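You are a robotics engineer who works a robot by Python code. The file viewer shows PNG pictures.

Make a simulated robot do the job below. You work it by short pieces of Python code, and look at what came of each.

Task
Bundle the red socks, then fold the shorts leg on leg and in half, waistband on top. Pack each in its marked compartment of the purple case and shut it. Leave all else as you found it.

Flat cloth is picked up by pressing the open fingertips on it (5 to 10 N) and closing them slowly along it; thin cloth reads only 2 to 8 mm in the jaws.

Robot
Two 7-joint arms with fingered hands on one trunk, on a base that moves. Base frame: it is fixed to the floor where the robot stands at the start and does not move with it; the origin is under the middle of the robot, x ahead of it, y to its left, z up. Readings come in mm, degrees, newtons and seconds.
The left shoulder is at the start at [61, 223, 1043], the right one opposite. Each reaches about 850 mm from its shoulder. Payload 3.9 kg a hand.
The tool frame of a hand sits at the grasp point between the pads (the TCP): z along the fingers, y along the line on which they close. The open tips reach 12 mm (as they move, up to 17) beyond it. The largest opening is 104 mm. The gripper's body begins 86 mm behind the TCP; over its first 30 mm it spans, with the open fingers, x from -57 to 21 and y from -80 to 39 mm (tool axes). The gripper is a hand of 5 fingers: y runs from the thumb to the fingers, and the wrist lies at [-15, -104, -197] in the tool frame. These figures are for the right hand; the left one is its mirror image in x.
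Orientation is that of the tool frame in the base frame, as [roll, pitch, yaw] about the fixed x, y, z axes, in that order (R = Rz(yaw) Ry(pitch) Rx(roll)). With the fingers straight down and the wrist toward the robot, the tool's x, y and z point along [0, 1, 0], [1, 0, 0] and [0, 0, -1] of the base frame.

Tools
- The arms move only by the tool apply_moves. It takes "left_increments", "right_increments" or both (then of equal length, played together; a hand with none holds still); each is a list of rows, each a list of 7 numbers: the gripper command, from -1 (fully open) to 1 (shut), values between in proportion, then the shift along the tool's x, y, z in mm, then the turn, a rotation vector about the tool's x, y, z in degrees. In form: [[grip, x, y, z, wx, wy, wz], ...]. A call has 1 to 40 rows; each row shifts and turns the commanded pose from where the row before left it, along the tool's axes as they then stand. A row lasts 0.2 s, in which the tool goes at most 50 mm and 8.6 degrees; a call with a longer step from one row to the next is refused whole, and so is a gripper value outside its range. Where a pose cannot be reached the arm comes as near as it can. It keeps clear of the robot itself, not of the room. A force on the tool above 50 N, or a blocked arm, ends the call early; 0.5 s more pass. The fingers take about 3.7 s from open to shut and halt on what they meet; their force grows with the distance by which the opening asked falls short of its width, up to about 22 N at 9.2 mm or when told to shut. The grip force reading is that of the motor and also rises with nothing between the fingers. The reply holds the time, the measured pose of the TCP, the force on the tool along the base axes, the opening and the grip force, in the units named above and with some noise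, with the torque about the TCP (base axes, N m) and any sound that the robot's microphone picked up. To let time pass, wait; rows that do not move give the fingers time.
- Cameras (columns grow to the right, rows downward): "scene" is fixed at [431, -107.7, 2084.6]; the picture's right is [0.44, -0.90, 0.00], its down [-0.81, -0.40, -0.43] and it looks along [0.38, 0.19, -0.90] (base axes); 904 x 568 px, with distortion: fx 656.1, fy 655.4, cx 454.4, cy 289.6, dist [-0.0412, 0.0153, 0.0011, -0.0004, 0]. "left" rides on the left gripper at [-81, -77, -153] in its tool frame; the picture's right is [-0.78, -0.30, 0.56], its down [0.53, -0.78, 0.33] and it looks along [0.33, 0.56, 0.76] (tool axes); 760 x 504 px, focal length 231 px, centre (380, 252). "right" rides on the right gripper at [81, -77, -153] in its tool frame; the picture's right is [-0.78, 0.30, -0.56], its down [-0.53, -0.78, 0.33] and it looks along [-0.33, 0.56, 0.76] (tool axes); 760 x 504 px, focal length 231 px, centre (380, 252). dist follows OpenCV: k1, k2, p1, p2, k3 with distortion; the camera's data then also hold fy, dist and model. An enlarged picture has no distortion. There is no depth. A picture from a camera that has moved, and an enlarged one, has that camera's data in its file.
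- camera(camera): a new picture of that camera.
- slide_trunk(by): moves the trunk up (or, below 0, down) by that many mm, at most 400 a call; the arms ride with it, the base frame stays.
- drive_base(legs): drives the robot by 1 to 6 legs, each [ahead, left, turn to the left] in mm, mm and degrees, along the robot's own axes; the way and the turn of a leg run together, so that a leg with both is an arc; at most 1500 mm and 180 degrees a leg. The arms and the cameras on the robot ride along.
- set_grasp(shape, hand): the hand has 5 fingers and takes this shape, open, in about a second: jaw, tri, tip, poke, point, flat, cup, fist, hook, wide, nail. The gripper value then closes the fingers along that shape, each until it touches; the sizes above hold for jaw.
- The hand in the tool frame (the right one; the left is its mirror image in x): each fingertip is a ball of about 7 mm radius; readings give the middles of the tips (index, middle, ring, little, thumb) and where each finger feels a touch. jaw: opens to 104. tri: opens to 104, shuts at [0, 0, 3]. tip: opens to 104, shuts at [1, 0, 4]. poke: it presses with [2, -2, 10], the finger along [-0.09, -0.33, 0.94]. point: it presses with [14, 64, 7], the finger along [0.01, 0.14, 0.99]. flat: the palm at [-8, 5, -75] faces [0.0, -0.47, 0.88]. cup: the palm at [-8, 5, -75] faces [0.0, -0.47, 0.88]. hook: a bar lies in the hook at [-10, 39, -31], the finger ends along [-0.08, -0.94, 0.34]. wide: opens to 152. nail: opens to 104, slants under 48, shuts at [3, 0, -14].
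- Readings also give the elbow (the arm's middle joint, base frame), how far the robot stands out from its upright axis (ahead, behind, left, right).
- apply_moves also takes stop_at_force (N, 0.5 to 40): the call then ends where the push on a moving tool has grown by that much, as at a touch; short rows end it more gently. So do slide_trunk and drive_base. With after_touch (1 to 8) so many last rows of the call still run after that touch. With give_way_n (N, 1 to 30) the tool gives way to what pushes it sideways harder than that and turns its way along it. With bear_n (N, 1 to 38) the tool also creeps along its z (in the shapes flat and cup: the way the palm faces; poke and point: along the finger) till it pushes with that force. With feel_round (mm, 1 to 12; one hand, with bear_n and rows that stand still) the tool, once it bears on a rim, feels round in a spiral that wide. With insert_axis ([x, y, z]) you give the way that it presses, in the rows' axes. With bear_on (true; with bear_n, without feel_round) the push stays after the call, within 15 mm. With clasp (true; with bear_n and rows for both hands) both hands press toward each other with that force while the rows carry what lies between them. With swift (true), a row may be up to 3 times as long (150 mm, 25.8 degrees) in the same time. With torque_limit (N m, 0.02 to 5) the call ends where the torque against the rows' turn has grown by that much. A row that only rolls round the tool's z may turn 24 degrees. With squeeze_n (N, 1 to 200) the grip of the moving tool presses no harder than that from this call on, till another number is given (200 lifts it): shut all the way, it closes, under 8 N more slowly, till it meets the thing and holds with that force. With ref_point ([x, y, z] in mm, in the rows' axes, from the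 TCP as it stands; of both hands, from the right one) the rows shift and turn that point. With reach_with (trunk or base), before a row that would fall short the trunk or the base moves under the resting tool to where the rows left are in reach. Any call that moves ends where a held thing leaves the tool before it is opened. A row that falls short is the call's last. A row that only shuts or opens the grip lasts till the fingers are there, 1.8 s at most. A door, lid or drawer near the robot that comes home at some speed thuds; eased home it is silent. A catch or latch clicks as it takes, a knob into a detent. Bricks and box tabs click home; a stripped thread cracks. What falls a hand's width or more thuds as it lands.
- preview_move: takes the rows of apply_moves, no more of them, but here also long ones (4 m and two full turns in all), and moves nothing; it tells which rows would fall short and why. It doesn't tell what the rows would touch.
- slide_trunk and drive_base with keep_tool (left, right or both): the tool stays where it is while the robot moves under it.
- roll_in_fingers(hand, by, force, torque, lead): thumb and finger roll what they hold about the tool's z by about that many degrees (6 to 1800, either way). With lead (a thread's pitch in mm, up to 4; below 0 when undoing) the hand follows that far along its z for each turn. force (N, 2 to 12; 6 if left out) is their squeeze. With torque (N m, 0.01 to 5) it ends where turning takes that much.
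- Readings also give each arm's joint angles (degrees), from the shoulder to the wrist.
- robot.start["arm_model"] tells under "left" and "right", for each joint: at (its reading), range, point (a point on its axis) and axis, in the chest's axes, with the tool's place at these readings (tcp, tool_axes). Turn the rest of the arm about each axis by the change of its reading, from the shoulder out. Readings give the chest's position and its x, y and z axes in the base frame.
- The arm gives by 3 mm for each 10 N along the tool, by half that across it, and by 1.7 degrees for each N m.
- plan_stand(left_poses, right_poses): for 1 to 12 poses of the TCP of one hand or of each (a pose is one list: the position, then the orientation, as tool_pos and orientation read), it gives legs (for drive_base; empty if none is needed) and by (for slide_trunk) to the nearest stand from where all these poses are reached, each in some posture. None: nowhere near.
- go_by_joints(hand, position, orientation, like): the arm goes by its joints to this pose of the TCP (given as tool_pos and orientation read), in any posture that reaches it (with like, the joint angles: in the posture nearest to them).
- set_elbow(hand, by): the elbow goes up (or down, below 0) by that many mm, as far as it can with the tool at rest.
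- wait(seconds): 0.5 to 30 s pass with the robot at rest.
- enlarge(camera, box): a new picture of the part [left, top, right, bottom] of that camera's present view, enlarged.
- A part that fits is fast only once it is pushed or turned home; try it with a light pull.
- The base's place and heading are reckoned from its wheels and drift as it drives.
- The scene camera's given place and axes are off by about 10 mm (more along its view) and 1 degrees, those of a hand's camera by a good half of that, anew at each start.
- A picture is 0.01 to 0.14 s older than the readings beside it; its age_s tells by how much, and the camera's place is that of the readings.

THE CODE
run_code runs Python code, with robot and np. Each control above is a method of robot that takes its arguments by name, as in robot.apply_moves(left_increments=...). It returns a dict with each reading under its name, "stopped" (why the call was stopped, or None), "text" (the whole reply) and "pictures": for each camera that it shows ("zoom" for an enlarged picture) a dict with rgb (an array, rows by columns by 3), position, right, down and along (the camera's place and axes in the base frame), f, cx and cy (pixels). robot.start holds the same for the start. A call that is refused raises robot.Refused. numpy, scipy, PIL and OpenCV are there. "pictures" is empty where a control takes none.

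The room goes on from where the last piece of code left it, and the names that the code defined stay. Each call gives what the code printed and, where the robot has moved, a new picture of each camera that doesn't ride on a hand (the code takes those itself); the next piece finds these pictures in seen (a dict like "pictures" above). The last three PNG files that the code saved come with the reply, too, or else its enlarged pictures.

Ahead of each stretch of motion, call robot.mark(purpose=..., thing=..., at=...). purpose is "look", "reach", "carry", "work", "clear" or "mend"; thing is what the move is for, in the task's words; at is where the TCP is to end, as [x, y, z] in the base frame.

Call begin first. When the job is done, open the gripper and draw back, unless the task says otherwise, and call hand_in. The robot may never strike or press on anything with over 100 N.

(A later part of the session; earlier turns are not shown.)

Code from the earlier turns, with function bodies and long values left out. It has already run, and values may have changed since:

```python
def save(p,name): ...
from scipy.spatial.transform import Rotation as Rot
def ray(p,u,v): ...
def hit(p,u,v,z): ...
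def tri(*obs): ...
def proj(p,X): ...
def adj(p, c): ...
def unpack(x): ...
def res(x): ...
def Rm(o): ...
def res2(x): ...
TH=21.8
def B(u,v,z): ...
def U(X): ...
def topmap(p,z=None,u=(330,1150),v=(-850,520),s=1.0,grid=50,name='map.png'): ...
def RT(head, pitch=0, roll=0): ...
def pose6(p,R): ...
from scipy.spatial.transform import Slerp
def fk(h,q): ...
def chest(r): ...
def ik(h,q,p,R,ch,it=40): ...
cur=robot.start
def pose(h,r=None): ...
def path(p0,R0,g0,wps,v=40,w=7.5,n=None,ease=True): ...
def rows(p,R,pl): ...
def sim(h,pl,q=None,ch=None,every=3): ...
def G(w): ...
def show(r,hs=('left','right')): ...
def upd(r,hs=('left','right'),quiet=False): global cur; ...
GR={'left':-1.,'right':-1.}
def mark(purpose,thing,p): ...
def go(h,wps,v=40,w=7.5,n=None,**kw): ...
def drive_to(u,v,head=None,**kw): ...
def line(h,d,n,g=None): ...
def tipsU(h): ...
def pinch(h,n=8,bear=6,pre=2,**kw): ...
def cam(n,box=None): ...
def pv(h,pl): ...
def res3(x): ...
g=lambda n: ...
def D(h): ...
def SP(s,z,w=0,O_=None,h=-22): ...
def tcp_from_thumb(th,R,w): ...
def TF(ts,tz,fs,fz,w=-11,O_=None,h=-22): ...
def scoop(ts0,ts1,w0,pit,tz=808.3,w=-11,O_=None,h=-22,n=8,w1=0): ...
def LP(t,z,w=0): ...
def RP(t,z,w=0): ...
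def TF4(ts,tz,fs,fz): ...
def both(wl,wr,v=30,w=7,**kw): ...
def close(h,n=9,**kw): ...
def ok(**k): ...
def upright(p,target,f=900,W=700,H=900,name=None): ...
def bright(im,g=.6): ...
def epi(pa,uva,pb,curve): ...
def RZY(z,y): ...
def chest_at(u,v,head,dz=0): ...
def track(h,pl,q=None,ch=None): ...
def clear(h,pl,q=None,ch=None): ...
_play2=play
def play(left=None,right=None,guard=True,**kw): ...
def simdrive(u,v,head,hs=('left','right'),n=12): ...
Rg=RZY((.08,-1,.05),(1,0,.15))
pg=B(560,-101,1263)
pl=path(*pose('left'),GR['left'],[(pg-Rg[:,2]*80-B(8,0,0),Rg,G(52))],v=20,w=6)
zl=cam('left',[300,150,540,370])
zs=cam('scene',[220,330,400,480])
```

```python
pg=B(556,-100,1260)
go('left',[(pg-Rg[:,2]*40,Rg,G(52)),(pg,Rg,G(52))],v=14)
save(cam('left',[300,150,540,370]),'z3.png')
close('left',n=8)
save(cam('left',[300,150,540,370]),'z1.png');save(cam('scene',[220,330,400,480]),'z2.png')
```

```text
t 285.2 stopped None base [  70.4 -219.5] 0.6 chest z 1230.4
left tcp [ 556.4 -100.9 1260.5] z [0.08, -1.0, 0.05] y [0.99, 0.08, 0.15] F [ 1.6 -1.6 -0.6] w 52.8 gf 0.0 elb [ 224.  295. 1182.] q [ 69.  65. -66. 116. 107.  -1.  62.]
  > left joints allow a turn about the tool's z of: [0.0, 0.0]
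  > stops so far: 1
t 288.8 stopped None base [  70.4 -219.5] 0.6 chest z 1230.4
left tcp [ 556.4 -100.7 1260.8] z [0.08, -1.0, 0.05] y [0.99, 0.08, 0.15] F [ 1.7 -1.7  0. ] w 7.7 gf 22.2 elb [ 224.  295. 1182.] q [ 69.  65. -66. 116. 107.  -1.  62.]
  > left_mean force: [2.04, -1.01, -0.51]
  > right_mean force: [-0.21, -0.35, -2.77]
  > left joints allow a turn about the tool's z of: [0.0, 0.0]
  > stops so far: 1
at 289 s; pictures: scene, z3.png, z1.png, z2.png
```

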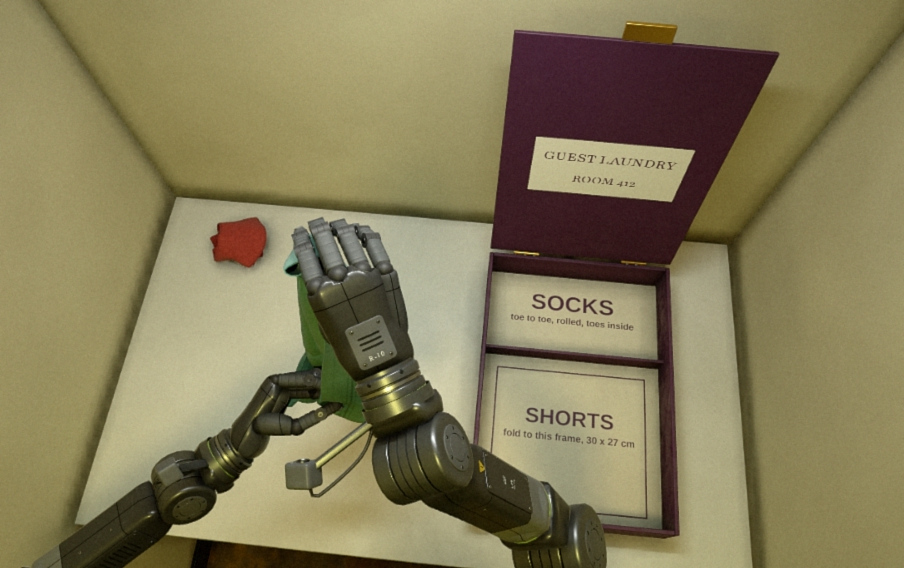

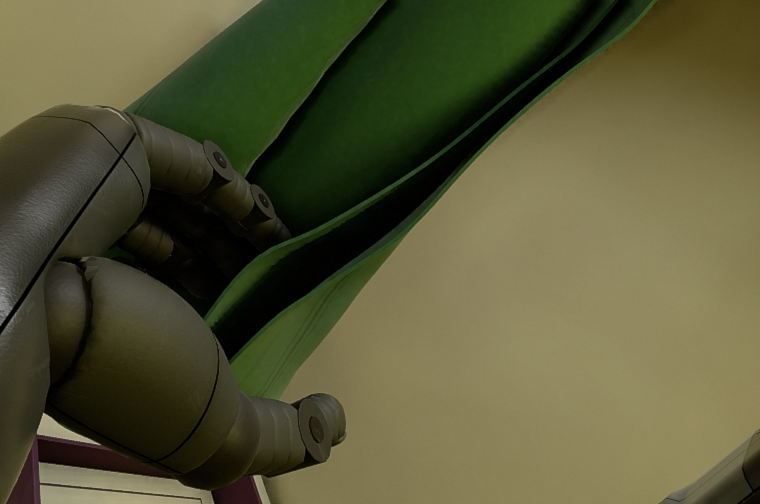

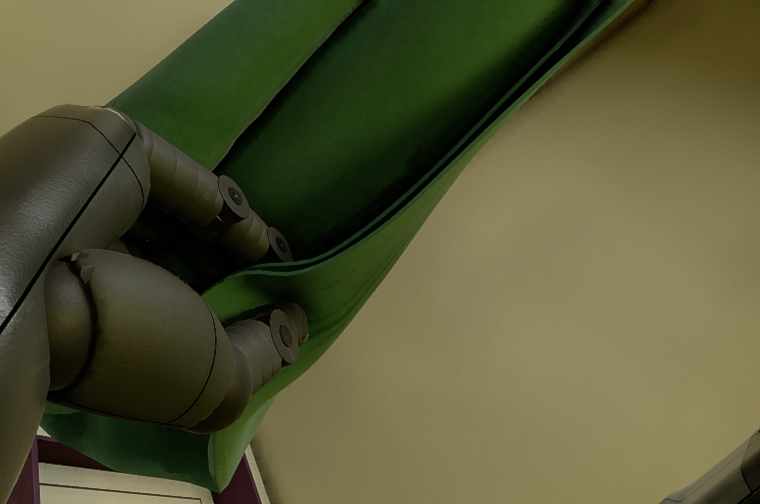

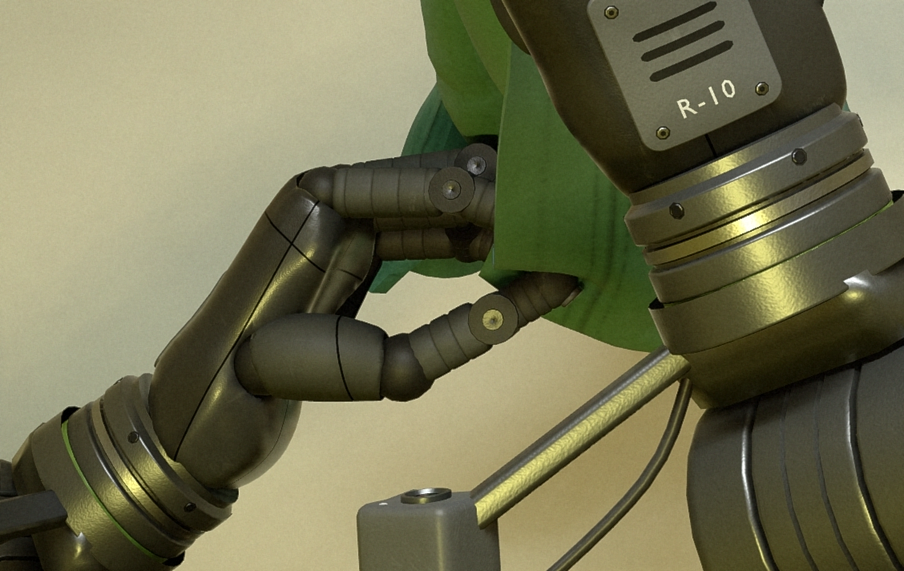

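```python
def RR(h,pit,roll): return RT(h,pit)@Rot.from_euler('z',roll,degrees=True).as_matrix()
pL0,RL0=pose('left');pR0,RR0=pose('right')
def arc(n_,pr1,d1,Rl1,Rr_wps):
    d0=pL0-pR0;r0=np.linalg.norm(d0);r1=np.linalg.norm(d1)
    ax=np.cross(d0,d1);ang=np.arccos(d0@d1/r0/r1);ax/=np.linalg.norm(ax)
    vel=np.ones(n_);vel[[0,-1]]=.35;vel[[1,-2]]=.75;fs=np.cumsum(vel)/vel.sum()
    Sl=Slerp([0,1],Rot.from_matrix([RL0,Rl1]));Sr=Slerp(np.linspace(0,1,len(Rr_wps)+1),Rot.from_matrix([RR0]+Rr_wps))
    a=[];b=[]
    for f in np.minimum(fs,1):
        pr=pR0+(pr1-pR0)*f;d=Rot.from_rotvec(ax*ang*f).apply(d0)/r0*(r0+(r1-r0)*f-14*np.sin(np.pi*f))
        a.append((pr+d,Sl(f).as_matrix(),1.));b.append((pr,Sr(f).as_matrix(),1.))
    return a,b
for hz,pit,ro in((30,70,90),(45,70,110),(45,70,130),(30,80,120),(60,70,130),(20,80,100),(45,90,140),(30,90,140),(30,90,160)):
    a,b=arc(26,B(700,-115,1370),B(0,290,0),RT(-15,40),[RR((30+hz)/2,(75+pit)/2,ro/2),RR(hz,pit,ro)])
    bad,E,Wr,Q,er=clear('right',b)
    b2=path(*b[-1],[(B(850,-115,1290),RR(hz,pit,ro),1),(B(600,-115,1000),RR(hz,pit,ro),1),(B(410,-115,860),RR(hz,pit,ro),1)],v=48,ease=False,n=14) if False else [(B(850,-115,1290),RR(hz,pit,ro),1),(B(600,-115,1000),RR(hz,pit,ro),1),(B(410,-115,860),RR(hz,pit,ro),1)]
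    print(hz,pit,ro,bad,Q[-1].round(),er.max().round(1),ok(right=b),'|',ok(right=b+b2))
bad,E,Wr,Q,er=clear('left',a);print(bad,E[:,1].max(),Q[-1].round(),er.max(),ok(left=a),ok(left=a+[(B(640,175,900),RT(0,0),1),(B(640,175,900),RT(40,0),1)]))
```

```text
30 70 90 [] [ 82. -22. -32.  68. -21. -92. 117.] 0.3 ok | row 27, 28, 29 (row 27: joint 2 at its end (1 is at the shoulder); short by 19.0 mm and 0.0 degrees; the last pose is in reach wit
45 70 110 [] [ 84. -22. -20.  68.  -8. -94. 118.] 0.3 ok | row 27 (row 27: the arm is stretched; short by 20.0 mm and 0.0 degrees; another posture of the arm reaches the last pose; with rea
45 70 130 [] [  92.  -22.  -18.   57.    2. -100.  134.] 0.3 ok | row 27 (row 27: joint 2 at its end (1 is at the shoulder); short by 59.0 mm and 0.0 degrees; another posture of the arm reaches th
30 80 120 [] [ 86. -22. -30.  64. -11. -97. 147.] 0.3 ok | row 27, 28, 29 (row 27: joint 2 at its end (1 is at the shoulder); short by 30.0 mm and 0.0 degrees; no clear posture reaches the 
60 70 130 [] [ 90. -22.  -8.  59.   5. -97. 117.] 0.3 ok | row 27 (row 27: the arm is stretched; short by 57.0 mm and 0.0 degrees; another posture of the arm reaches the last pose; with rea
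20 80 100 [] [ 86. -22. -42.  61. -21. -97. 143.] 0.7 ok | row 27, 28, 29 (row 27: joint 2 at its end (1 is at the shoulder); short by 53.0 mm and 0.0 degrees; no clear posture reaches the 
45 90 140 [] [ 78. -22. -15.  74.  -0. -91. 146.] 0.3 ok | row 29 (row 29: the arm would meet the robot's body; short by 68.0 mm and 0.0 degrees; another posture of the arm reaches the last
30 90 140 [] [ 82. -22. -26.  69.  -7. -94. 163.] 0.3 ok | row 27, 28, 29 (row 27: joint 2, 7 at its end (1 is at the shoulder); short by 12.0 mm and 1.0 degrees; another posture of the arm
30 90 160 [] [ 84. -22. -16.  66.  -1. -96. 171.] 24.8 ok | row 27, 28, 29 (row 27: joint 2, 7 at its end (1 is at the shoulder); short by 24.0 mm and 0.0 degrees; another posture of the arm
[] 311.81200101300686 [ 92.  54. -46.  72.  78. -57.  -4.] 0.1887106368549892 ok ok
at 290 s; pictures: scene
```

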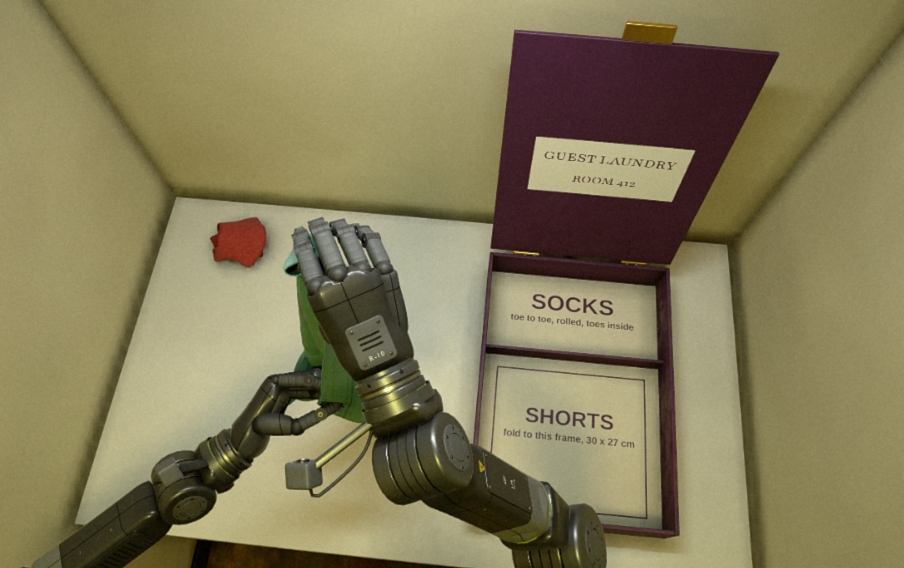

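```python
a,b=arc(28,B(700,-125,1370),B(0,290,0),RT(-15,40),[RR(38,82,68),RR(45,88,136)])
mark('work','spread the shorts',b[-1][0])
play(left=a,right=b)
save(cam('left'),'z1.png');save(cam('right'),'z2.png');save(cam('scene',[60,170,420,460]),'z3.png')
```

```text
t 296.4 stopped None base [  70.4 -219.5] 0.6 chest z 1232.1
left tcp [ 699.   163.7 1370.2] z [0.62, -0.16, -0.77] y [0.74, -0.2, 0.64] F [ 1.  -2.3 -3. ] w 3.2 gf 22.3 elb [ 277.  265. 1256.] q [ 93.  55. -48.  74.  77. -56.  -0.]
right tcp [ 699.3 -126.3 1370.3] z [0.71, 0.71, -0.04] y [0.47, -0.51, -0.71] F [-0.3  0.6 -1.2] w 4.8 gf 21.9 elb [ 411. -421. 1246.] q [ 90.  -1. -47.  76.  30. -86. 167.]
  > left joints allow a turn about the tool's z of: [60.0, -130.0]
  > right joints allow a turn about the tool's z of: [50.0, -160.0]
  > stops so far: 1
at 297 s; pictures: scene, z1.png, z2.png, z3.png
```

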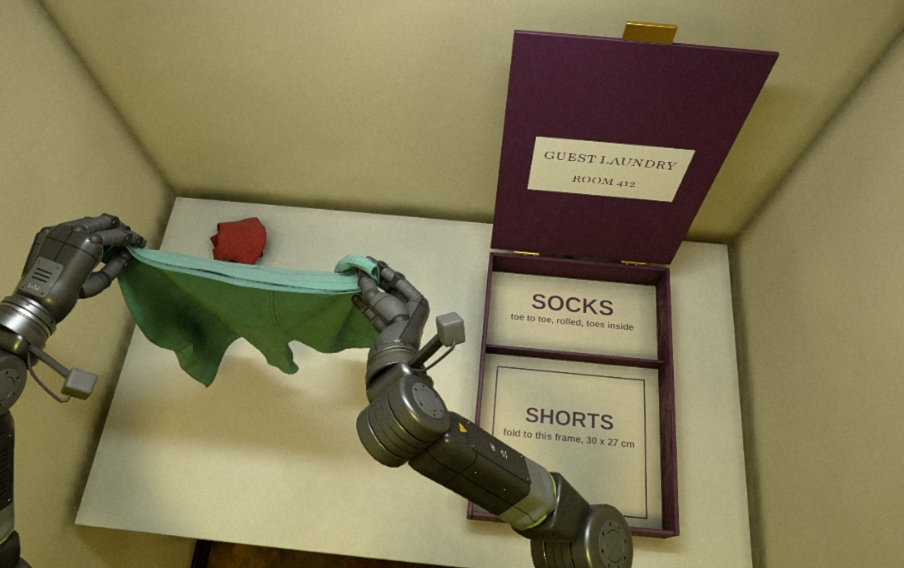

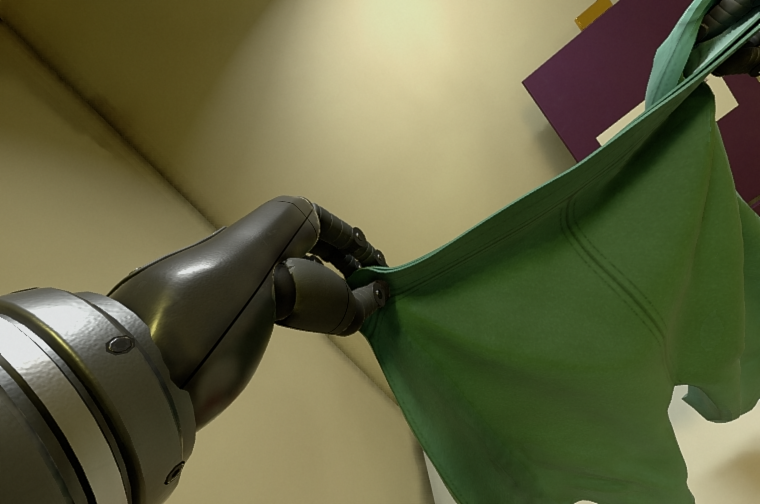

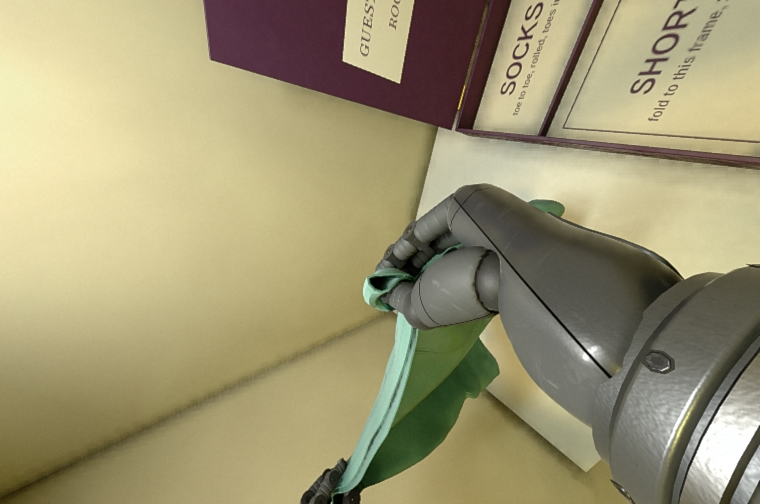

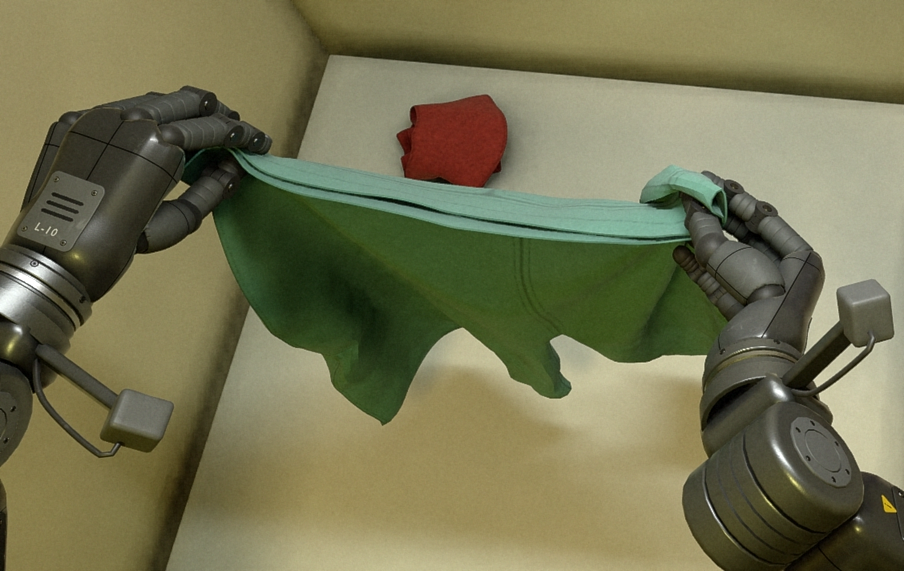

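```python
Rl,Rr=RT(-15,40),RR(45,88,132)
def pair(pts,vc=25,half=144,Rl=Rl,Rr=Rr,v=28,w=6):
    return both([(B(u,vc+half,z),Rl,1) for u,z in pts],[(B(u,vc-half,z),Rr,1) for u,z in pts],v=v,w=w)
mark('work','lay the shorts flat',B(880,-119,1275))
drive_to(105,-165,0)
a,b=pair([(885,1290)])
print(clear('left',a)[0],clear('right',b)[0],ok(left=a,right=b))
play(left=a,right=b)
save(cam('left'),'z1.png');save(cam('right'),'z2.png')
```

```text
t 298.8 stopped None base [  99.2 -166.1] 0.1 chest z 1232.1
left tcp [ 737.   212.4 1370.4] z [0.62, -0.16, -0.77] y [0.74, -0.21, 0.64] F [ 1.  -2.1 -2.4] w 3.2 gf 22.1 elb [ 316.  317. 1256.] q [ 94.  55. -48.  75.  77. -56.  -0.]
right tcp [ 733.9  -77.4 1370.4] z [0.71, 0.7, -0.03] y [0.47, -0.51, -0.72] F [-0.9  0.4 -1.6] w 4.8 gf 21.8 elb [ 444. -370. 1245.] q [ 90.  -1. -47.  76.  30. -86. 167.]
  > stops so far: 1
[] [] ok
t 302.0 stopped None base [  99.1 -166.5] 0.1 chest z 1232.9
left tcp [ 884.4  169.2 1289.8] z [0.62, -0.17, -0.76] y [0.74, -0.2, 0.65] F [ 1.  -1.7 -3.3] w 3.2 gf 22.4 elb [ 406.  210. 1257.] q [ 93.  30. -48.  36.  79. -41. -23.]
right tcp [ 885.3 -119.4 1289.4] z [0.7, 0.71, -0.04] y [0.51, -0.54, -0.67] F [-0.3  0.6 -1.1] w 4.8 gf 21.8 elb [ 441. -354. 1259.] q [ 93.  -3. -59.  38.  41. -50. 151.]
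  > left joints allow a turn about the tool's z of: [0.0, 0.0]
  > right joints allow a turn about the tool's z of: [20.0, -70.0]
  > stops so far: 1
at 302 s; pictures: scene, z1.png, z2.png
```

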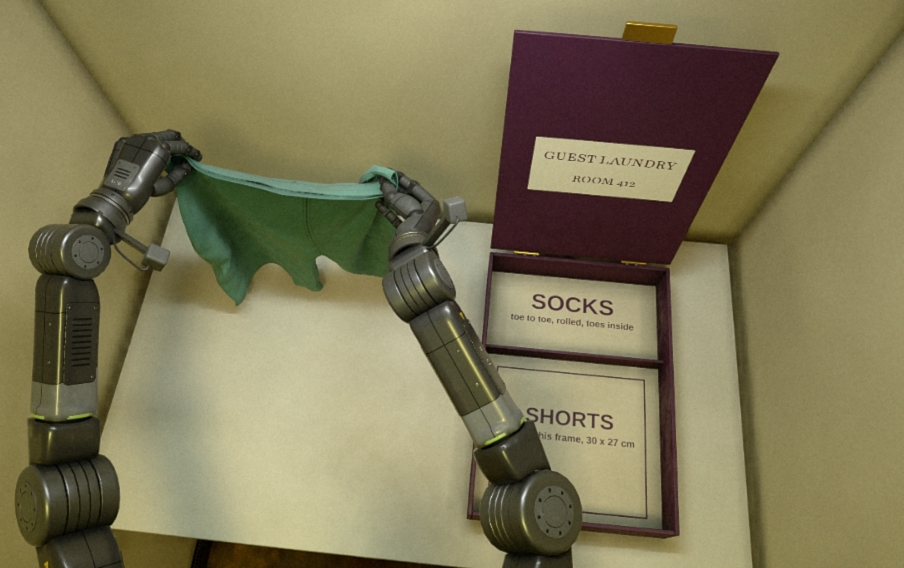

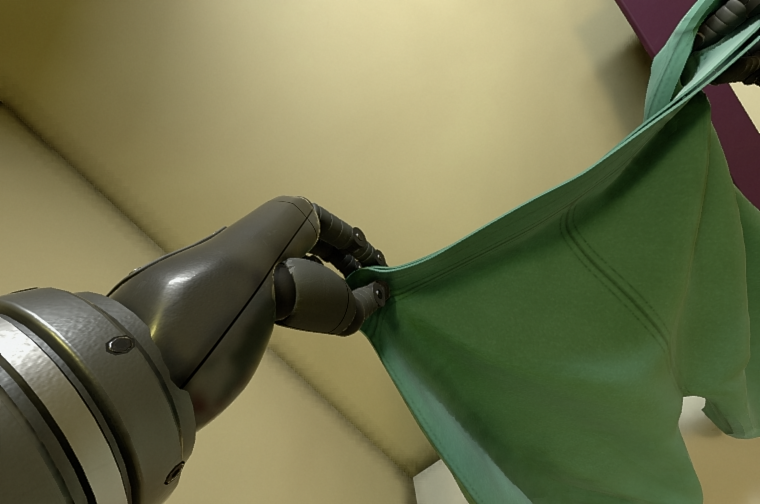

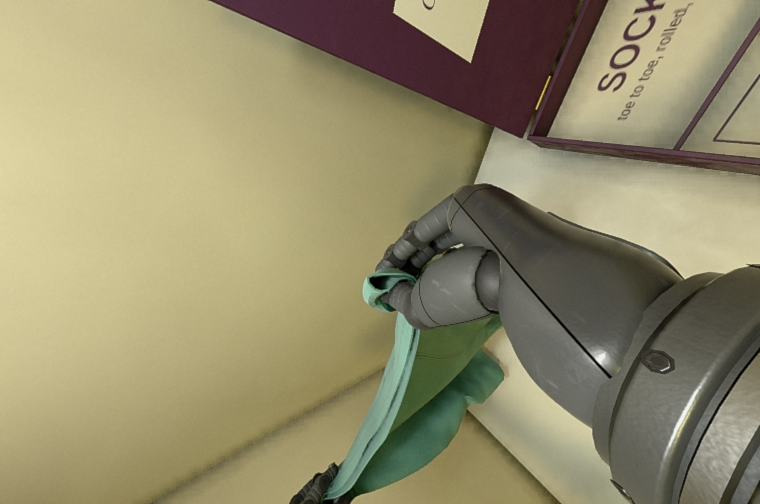

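```python
pS,pL,pR=cam('scene'),cam('left'),cam('right')
X,e=tri((pS,237,305),(pR,503,378));print('I1',U(X),e)
X,e=tri((pS,319,290),(pL,706,408));print('I2',U(X),e)
X,e=tri((pS,268,263),(pL,694,397));print('crotch',U(X),e)
a,b=pair([(850,1262),(770,1205),(650,1120)],v=22)
mark('work','lay the shorts flat',b[-1][0])
play(left=a,right=b)
save(cam('left'),'z1.png');save(cam('scene',[120,180,460,420]),'z2.png')
```

```text
I1 [836.6 217.1 853.5] [4.8 4.8]
I2 [ 840.1   16.4 1026. ] [21.6 21.6]
crotch [ 800.1   65.6 1166.9] [5.2 5.2]
Traceback (most recent call last):
  File "code88", line 8, in <module>
    play(left=a,right=b)
    ~~~~^^^^^^^^^^^^^^^^
  File "code81", line 28, in play
    if bad: raise RuntimeError(h+' arm guard: '+str(bad))
            ^^^^^^^^^^^^^^^^^^^^^^^^^^^^^^^^^^^^^^^^^^^^^
RuntimeError: left arm guard: ['left wall 377']
at 306 s; pictures: none, as the robot has not moved
```

```python
for hl,pt in((-15,40),(0,45),(10,50),(0,60)):
    a,b=pair([(850,1262),(770,1205),(680,1135)],Rl=RT(hl,pt),v=22)
    bad,E,Wr,Q,er=clear('left',a);print(hl,pt,bad,E[::3,1].round(),E[-1].round(),Q[-1].round())
    ch2=chest_at(-5,-180,0)
    st_=(a[-1][0]+B(-104,-14,0),a[-1][1],1)
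    a2=path(*st_,[(B(470,169,960),RT(hl,pt),1),(B(415,169,885),RT(hl,pt),1),(B(392,169,840),RT(hl,pt),1)],v=22)
    bad,E,Wr,Q,er=clear('left',a2,Q[-1],ch2);print('   ',bad,E[::3,1].round(),E[-1].round(),Q[-1].round(),er.max())
bad,E,Wr,Q,er=clear('right',b);print(bad,E[-1].round(),Q[-1].round(),er.max())
st_=(b[-1][0]+B(-104,-14,0),b[-1][1],1)
b2=path(*st_,[(B(470,-119,965),Rr,1),(B(415,-119,900),Rr,1),(B(392,-119,875),Rr,1)],v=22)
bad,E,Wr,Q,er=clear('right',b2,Q[-1],ch2);print(bad,E[-1].round(),Wr[-1].round(),Q[-1].round(),er.max())
```

```text
-15 40 [] [221. 276. 317. 347. 366.] [ 215.  368. 1173.] [ 52.  73. -46. 107.  48. -27.  34.]
    [] [356. 363. 363. 351. 326. 289.] [ -89.  273. 1020.] [-31.  44.   4. 108. -24.   6.  63.] 0.15608889502792234
0 45 [] [223. 270. 305. 333. 354.] [ 225.  360. 1154.] [ 48.  69. -45. 116.  12. -43.  67.]
    [] [348. 356. 361. 361. 359. 351.] [  11.  346. 1099.] [ -8.  69. -48. 111. -72. -51. 131.] 0.23556502812991398
10 50 [] [219. 253. 267. 301. 326. 345.] [ 242.  347. 1130.] [ 46.  64. -46. 118.  -4. -57.  75.]
    [] [335. 344. 349. 350. 347. 338.] [  25.  333. 1073.] [ -0.  64. -58. 110. -69. -67. 127.] 0.17212821970168563
0 60 [] [221. 262. 270. 292. 304. 307.] [ 203.  307. 1033.] [ 18.  50. -12. 115.  -7. -32.  56.]
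    [] [292. 274. 240. 192. 139.  93.] [-104.   81.  929.] [-24.   5.  21. 100. -34.  27.  46.] 0.1412261399199294
[] [ 385. -440. 1049.] [ 54.  12. -53. 106.   7. -79. 171.] 0.2972743388883998
[] [  -7. -421.  906.] [ 192. -195.  940.] [ -5.   6. -49. 109. -42. -48. 171.] 0.2998367816922967
at 306 s; pictures: none, as the robot has not moved
```

```python
Rl=RT(0,46)
a,b=pair([(850,1262),(770,1205),(680,1135)],Rl=Rl,v=22)
mark('work','lay the shorts flat',b[-1][0])
play(left=a,right=b)
save(cam('left'),'z1.png');save(cam('scene',[120,180,460,420]),'z2.png');save(cam('right'),'z3.png')
```

```text
t 310.0 stopped None base [  99.1 -166.5] 0.1 chest z 1231.6
left tcp [ 679.7  170.2 1135.7] z [0.72, -0.0, -0.7] y [0.7, -0.0, 0.72] F [ 1.6 -1.3 -3.2] w 3.2 gf 21.6 elb [ 221.  359. 1153.] q [ 47.  69. -44. 115.  11. -42.  67.]
right tcp [ 679.9 -117.6 1134.4] z [0.71, 0.7, -0.03] y [0.51, -0.54, -0.67] F [-0.3  0.6 -0.8] w 4.8 gf 22.1 elb [ 380. -434. 1042.] q [ 53.  11. -51. 106.   6. -79. 169.]
  > left joints allow a turn about the tool's z of: [30.0, -240.0]
  > right joints allow a turn about the tool's z of: [60.0, -360.0]
  > stops so far: 1
at 310 s; pictures: scene, z1.png, z2.png, z3.png
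```

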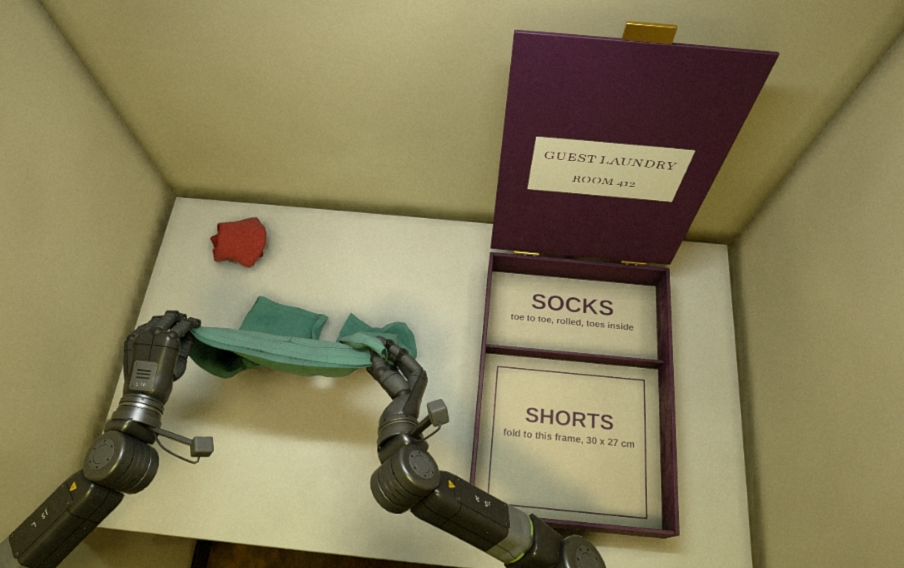

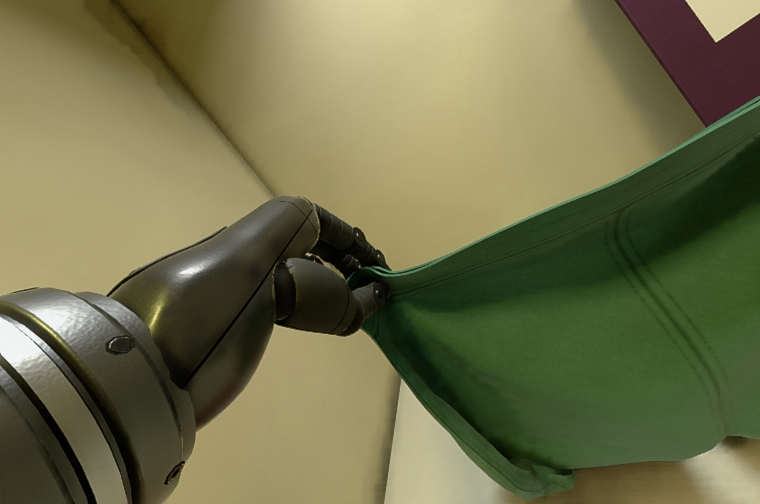

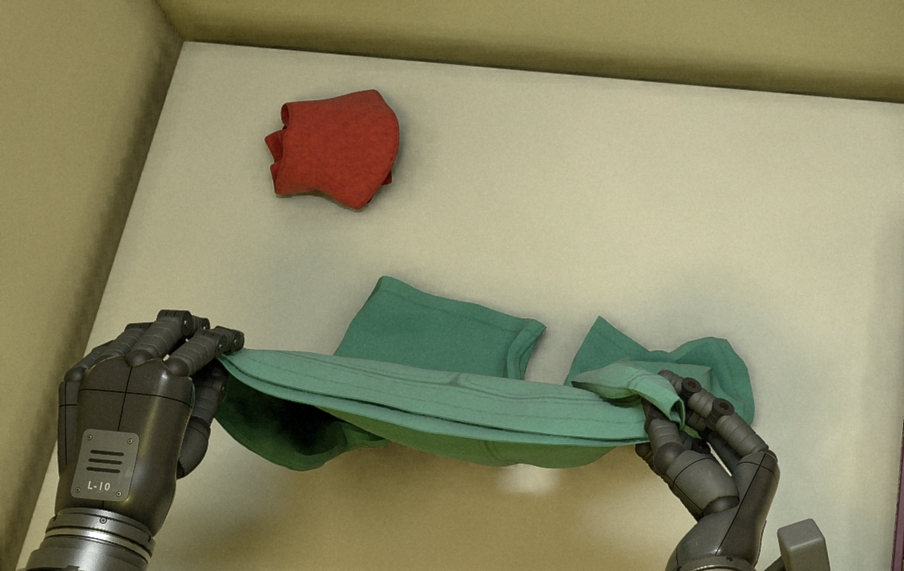

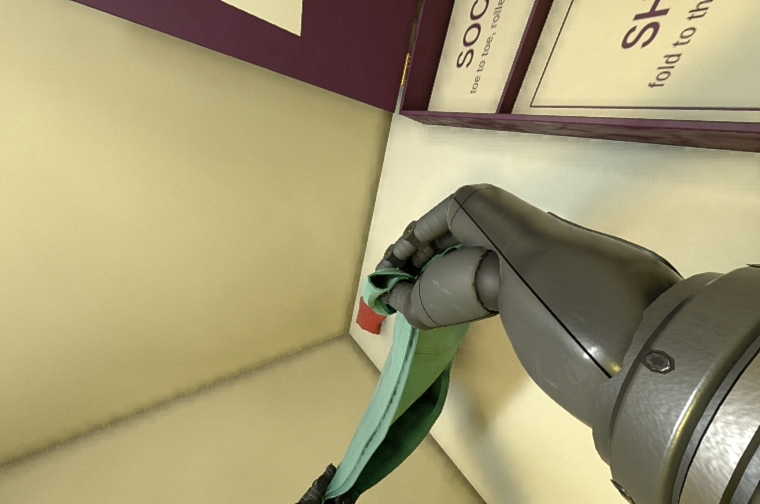

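```python
mark('work','lay the shorts flat',B(400,-119,885))
a,b=pair([(640,1085)],Rl=Rl,v=22)
play(left=a,right=b,quiet=True)
drive_to(-5,-175,0)
print(U(pose('left')[0]),U(pose('right')[0]))
a,b=pair([(470,975),(410,895)],Rl=Rl,v=20)
play(left=a,right=b)
pS=cam('scene',[100,230,480,560]);save(pS,'z2.png')
topmap(pS,z=812,u=(340,1000),v=(-320,400),s=1.3,name='z1.png');save(cam('left'),'z3.png')
```

```text
t 313.9 stopped None base [   1.3 -177.2] 0.1 chest z 1232.3
left tcp [ 535.9  161.2 1085.6] z [0.72, 0.0, -0.7] y [0.7, 0.0, 0.72] F [ 1.6 -1.1 -3.5] w 3.2 gf 22.5 elb [  81.  360. 1152.] q [ 33.  74. -42. 122.  -4. -43.  81.]
right tcp [ 537.  -126.  1085.2] z [0.71, 0.71, -0.04] y [0.51, -0.54, -0.67] F [-0.1  0.3 -0.6] w 4.8 gf 22.0 elb [ 237. -445.  997.] q [ 42.  11. -52. 112.  -2. -79. 169.]
  > stops so far: 1
[ 535.9  161.2 1085.6] [ 537.  -126.  1085.2]
t 318.2 stopped None base [   1.4 -177.1] 0.1 chest z 1232.5
left tcp [410.8 167.9 894.8] z [0.72, 0.0, -0.7] y [0.7, 0.0, 0.72] F [ 1.4 -1.3 -2.5] w 3.2 gf 21.3 elb [  15.  359. 1123.] q [ -6.  73. -44. 119. -62. -50. 124.]
right tcp [ 410.2 -119.7  894.5] z [0.71, 0.71, -0.04] y [0.51, -0.54, -0.67] F [-0.3  0.2  0.2] w 4.8 gf 21.8 elb [  27. -432.  907.] q [  1.   9. -50. 111. -36. -54. 171.]
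  > left joints allow a turn about the tool's z of: [60.0, -160.0]
  > right joints allow a turn about the tool's z of: [90.0, -30.0]
  > stops so far: 1
at 318 s; pictures: scene, z2.png, z1.png, z3.png
```

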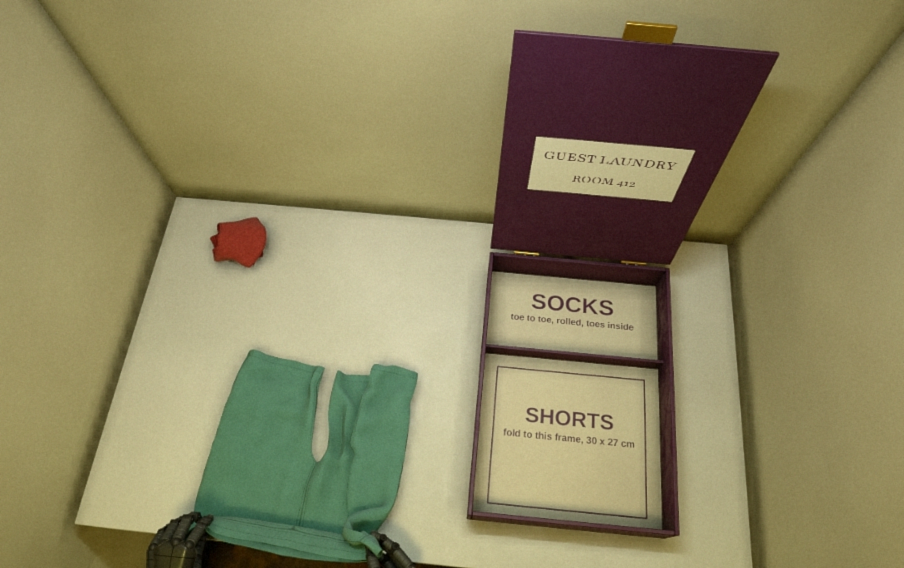

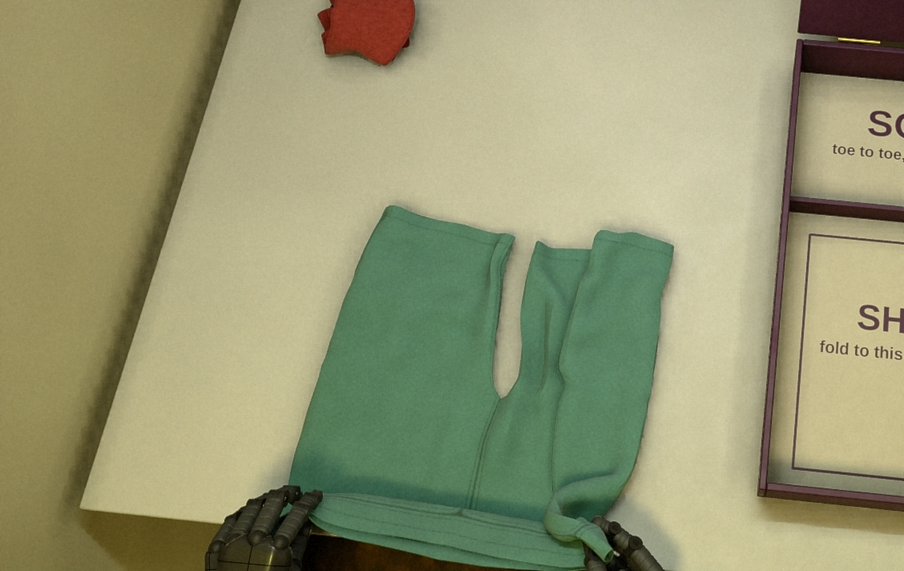

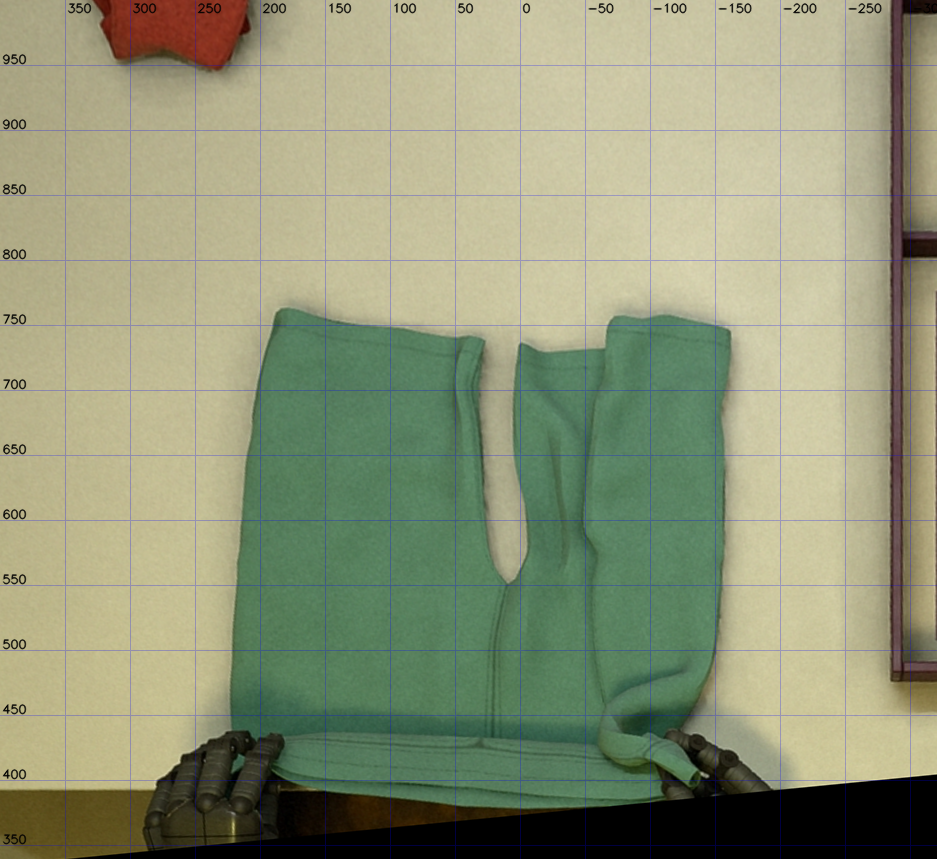

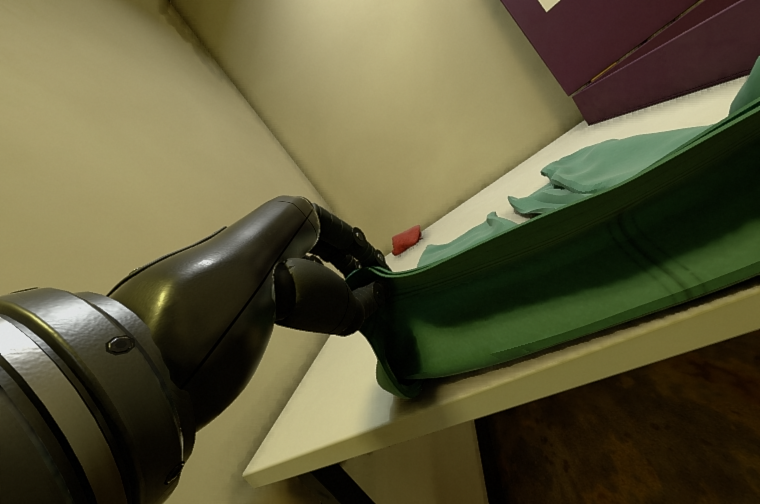

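```python
mark('mend','lay the shorts flat',B(840,-119,1295))
a,b=pair([(490,1020)],Rl=RT(-8,42),v=26)
print(clear('left',a)[0],clear('left',a)[1][:,1].max())
play(left=a,right=b,quiet=True)
drive_to(58,-190,0)
for hl in (-50,-65):
    a,b=both([(B(690,165,1190),RT(-30,35),1),(B(790,165,1300),RT(hl,25),1)],[(B(690,-123,1190),RR(42,88,132),1),(B(790,-123,1300),RR(36,88,132),1)],v=26,w=6)
    bad,E,Wr,Q,er=clear('left',a);print(hl,bad,E[:,1].max(),Q[-1].round(),er.max(),clear('right',b)[2][-1].round(),ok(left=a,right=b))
```

```text
[] 374.3032332565602
t 322.8 stopped None base [  56.5 -187.8] -0.2 chest z 1232.8
left tcp [ 548.3  154.4 1020.1] z [0.67, -0.1, -0.74] y [0.73, -0.1, 0.67] F [ 1.1 -1.5 -2.6] w 3.2 gf 22.5 elb [ 101.  359. 1183.] q [ 15.  82. -38. 122. -25. -29. 103.]
right tcp [ 548.  -133.3 1020.5] z [0.71, 0.71, -0.03] y [0.51, -0.54, -0.66] F [-0.5  0.3 -0.8] w 4.8 gf 22.2 elb [ 189. -414.  927.] q [ 19.   3. -44. 115. -18. -70. 157.]
  > stops so far: 1
-50 [] 361.3486531999324 [108.  24. -64.   3. 116. -80. -67.] 63.77630390624405 [ 580. -167. 1365.] row 14, 15, 16, 17 (row 14: the arm is stretched; short by 5.0 mm and 1.0 degrees; no clear posture reaches the last pose from her
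-65 [] 361.3275316256116 [108.  25. -62.   3. 118. -91. -74.] 101.47256840888355 [ 580. -167. 1365.] row 14, 15, 16, 17 (row 14: the arm is stretched; short by 25.0 mm and 6.0 degrees; no clear posture reaches the last pose from he
at 323 s; pictures: scene
```

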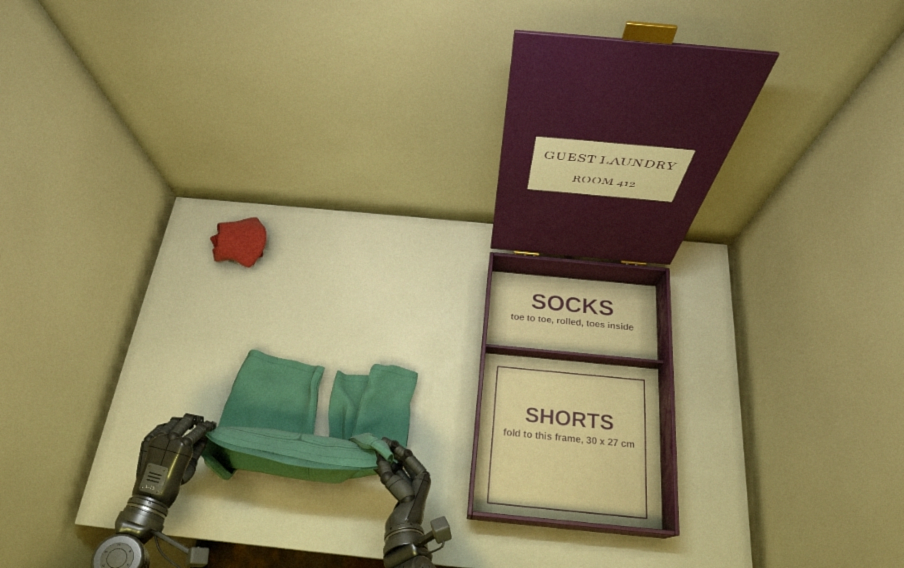

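```python
ps=cam('scene'); save(ps,'s.png')
pl_=cam('left'); save(pl_,'l.png')
pr_=cam('right'); save(pr_,'r.png')
print(cur.keys())
print(cur['text'])
```

```text
dict_keys(['stopped', 'text', 'time_s', 'left_tool_pos', 'left_orientation', 'left_contact_force', 'left_wrist_torque', 'left_gripper_width', 'left_finger_force', 'left_shape', 'left_fingertips', 'left_joint angles', 'left_elbow', 'right_tool_pos', 'right_orientation', 'right_contact_force', 'right_wrist_torque', 'right_gripper_width', 'right_finger_force', 'right_shape', 'right_fingertips', 'right_joint angles', 'right_elbow', 'trunk travel left (down, up)', 'robot x, y, heading', 'stands out', 'chest position', 'chest axes', 'stops so far', 'pictures'])
time_s: 322.8
left_tool_pos: [451.7, 347.0, 1020.1]
left_orientation: [137.6, 0.2, 103.6]
left_contact_force: [1.6, -1.0, -2.6]
left_wrist_torque: [0.08, -0.2, 0.07]
left_gripper_width: 3.2
left_finger_force: 22.5
left_shape: jaw
left_fingertips: [[-9.4, 10.5, 3.9], [11.2, 6.7, 2.7], [27.3, 2.6, 1.3], [41.6, 5.0, -11.9], [-1.5, -0.5, 0.4]]
left_joint angles: [15.0, 82.4, -37.8, 121.5, -25.0, -29.0, 103.0]
left_elbow: [-40.0, 371.0, 1183.0]
right_tool_pos: [558.3, 79.7, 1020.5]
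right_orientation: [-92.8, -48.3, -21.2]
right_contact_force: [-0.6, 0.1, -0.8]
right_wrist_torque: [0.02, -0.06, 0.01]
right_gripper_width: 4.8
right_finger_force: 22.2
right_shape: jaw
right_fingertips: [[4.7, 11.3, 4.5], [-10.3, 8.6, 3.7], [-28.0, 5.3, 1.1], [-43.0, 7.4, -12.0], [-0.7, -0.7, 0.1]]
right_joint angles: [18.9, 3.0, -44.5, 115.3, -18.1, -70.4, 156.9]
right_elbow: [329.0, -314.0, 927.0]
trunk travel left (down, up): [-347.0, 44.0]
robot x, y, heading: [122.2, -153.4, 21.6]
stands out: [510.0, 340.0, 620.0, 300.0]
chest position: [97.7, -159.8, 1232.8]
chest axes: [[0.9289, 0.3702, -0.0084], [-0.3703, 0.9289, -0.0019], [0.0071, 0.0049, 1.0]]
stops so far: 1
at 323 s; pictures: s.png, l.png, r.png
```

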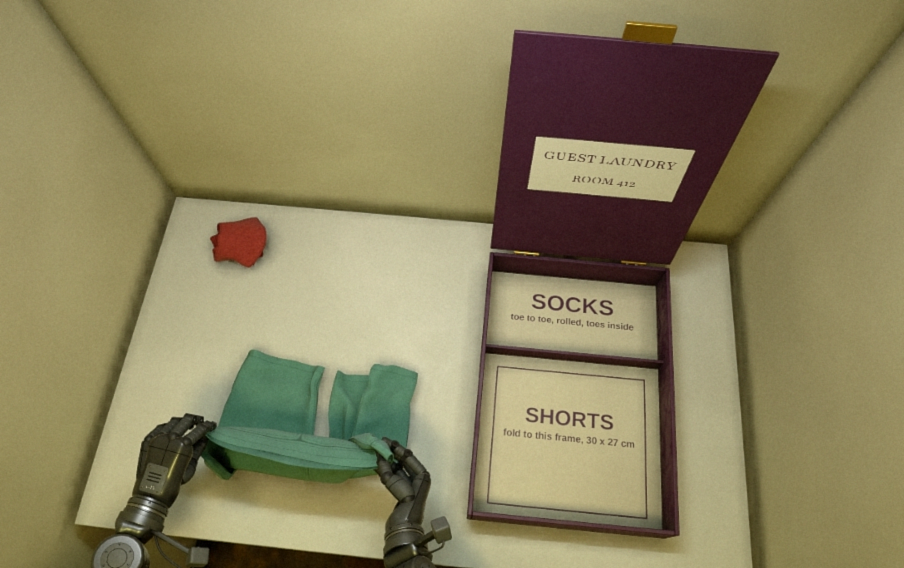

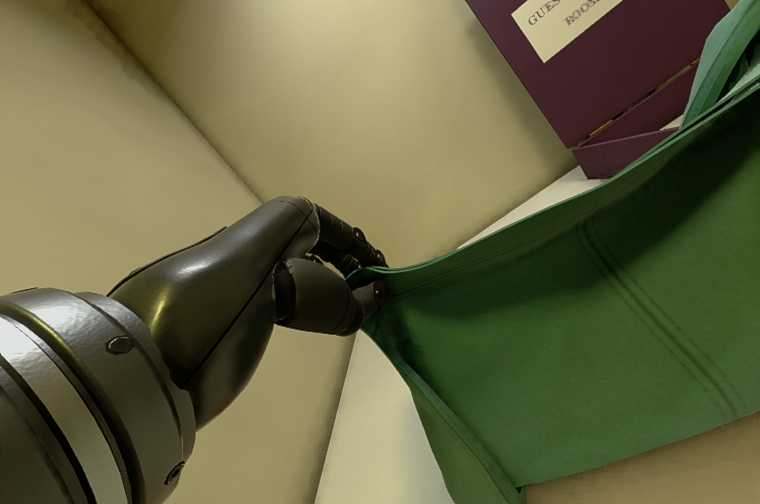

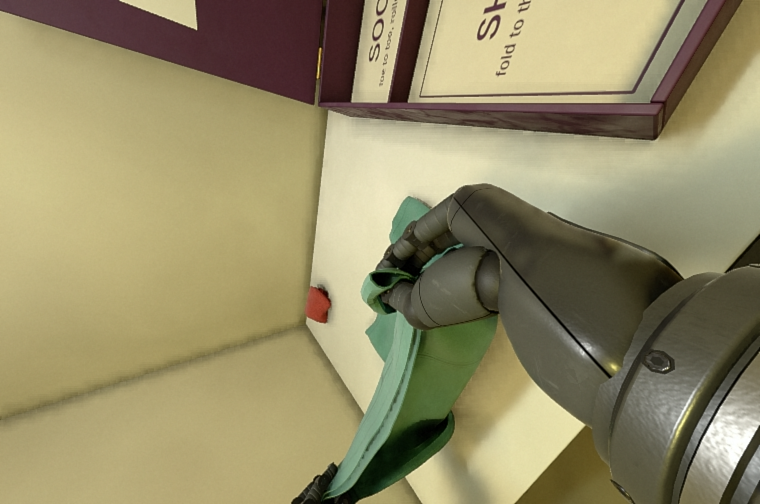

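```python
pz=cam('scene',[120,310,470,540]); save(pz,'z.png')
topmap(ps,z=803,u=(330,1150),v=(-400,480),s=1.0)
```

```text
at 323 s; pictures: z.png, map.png
```

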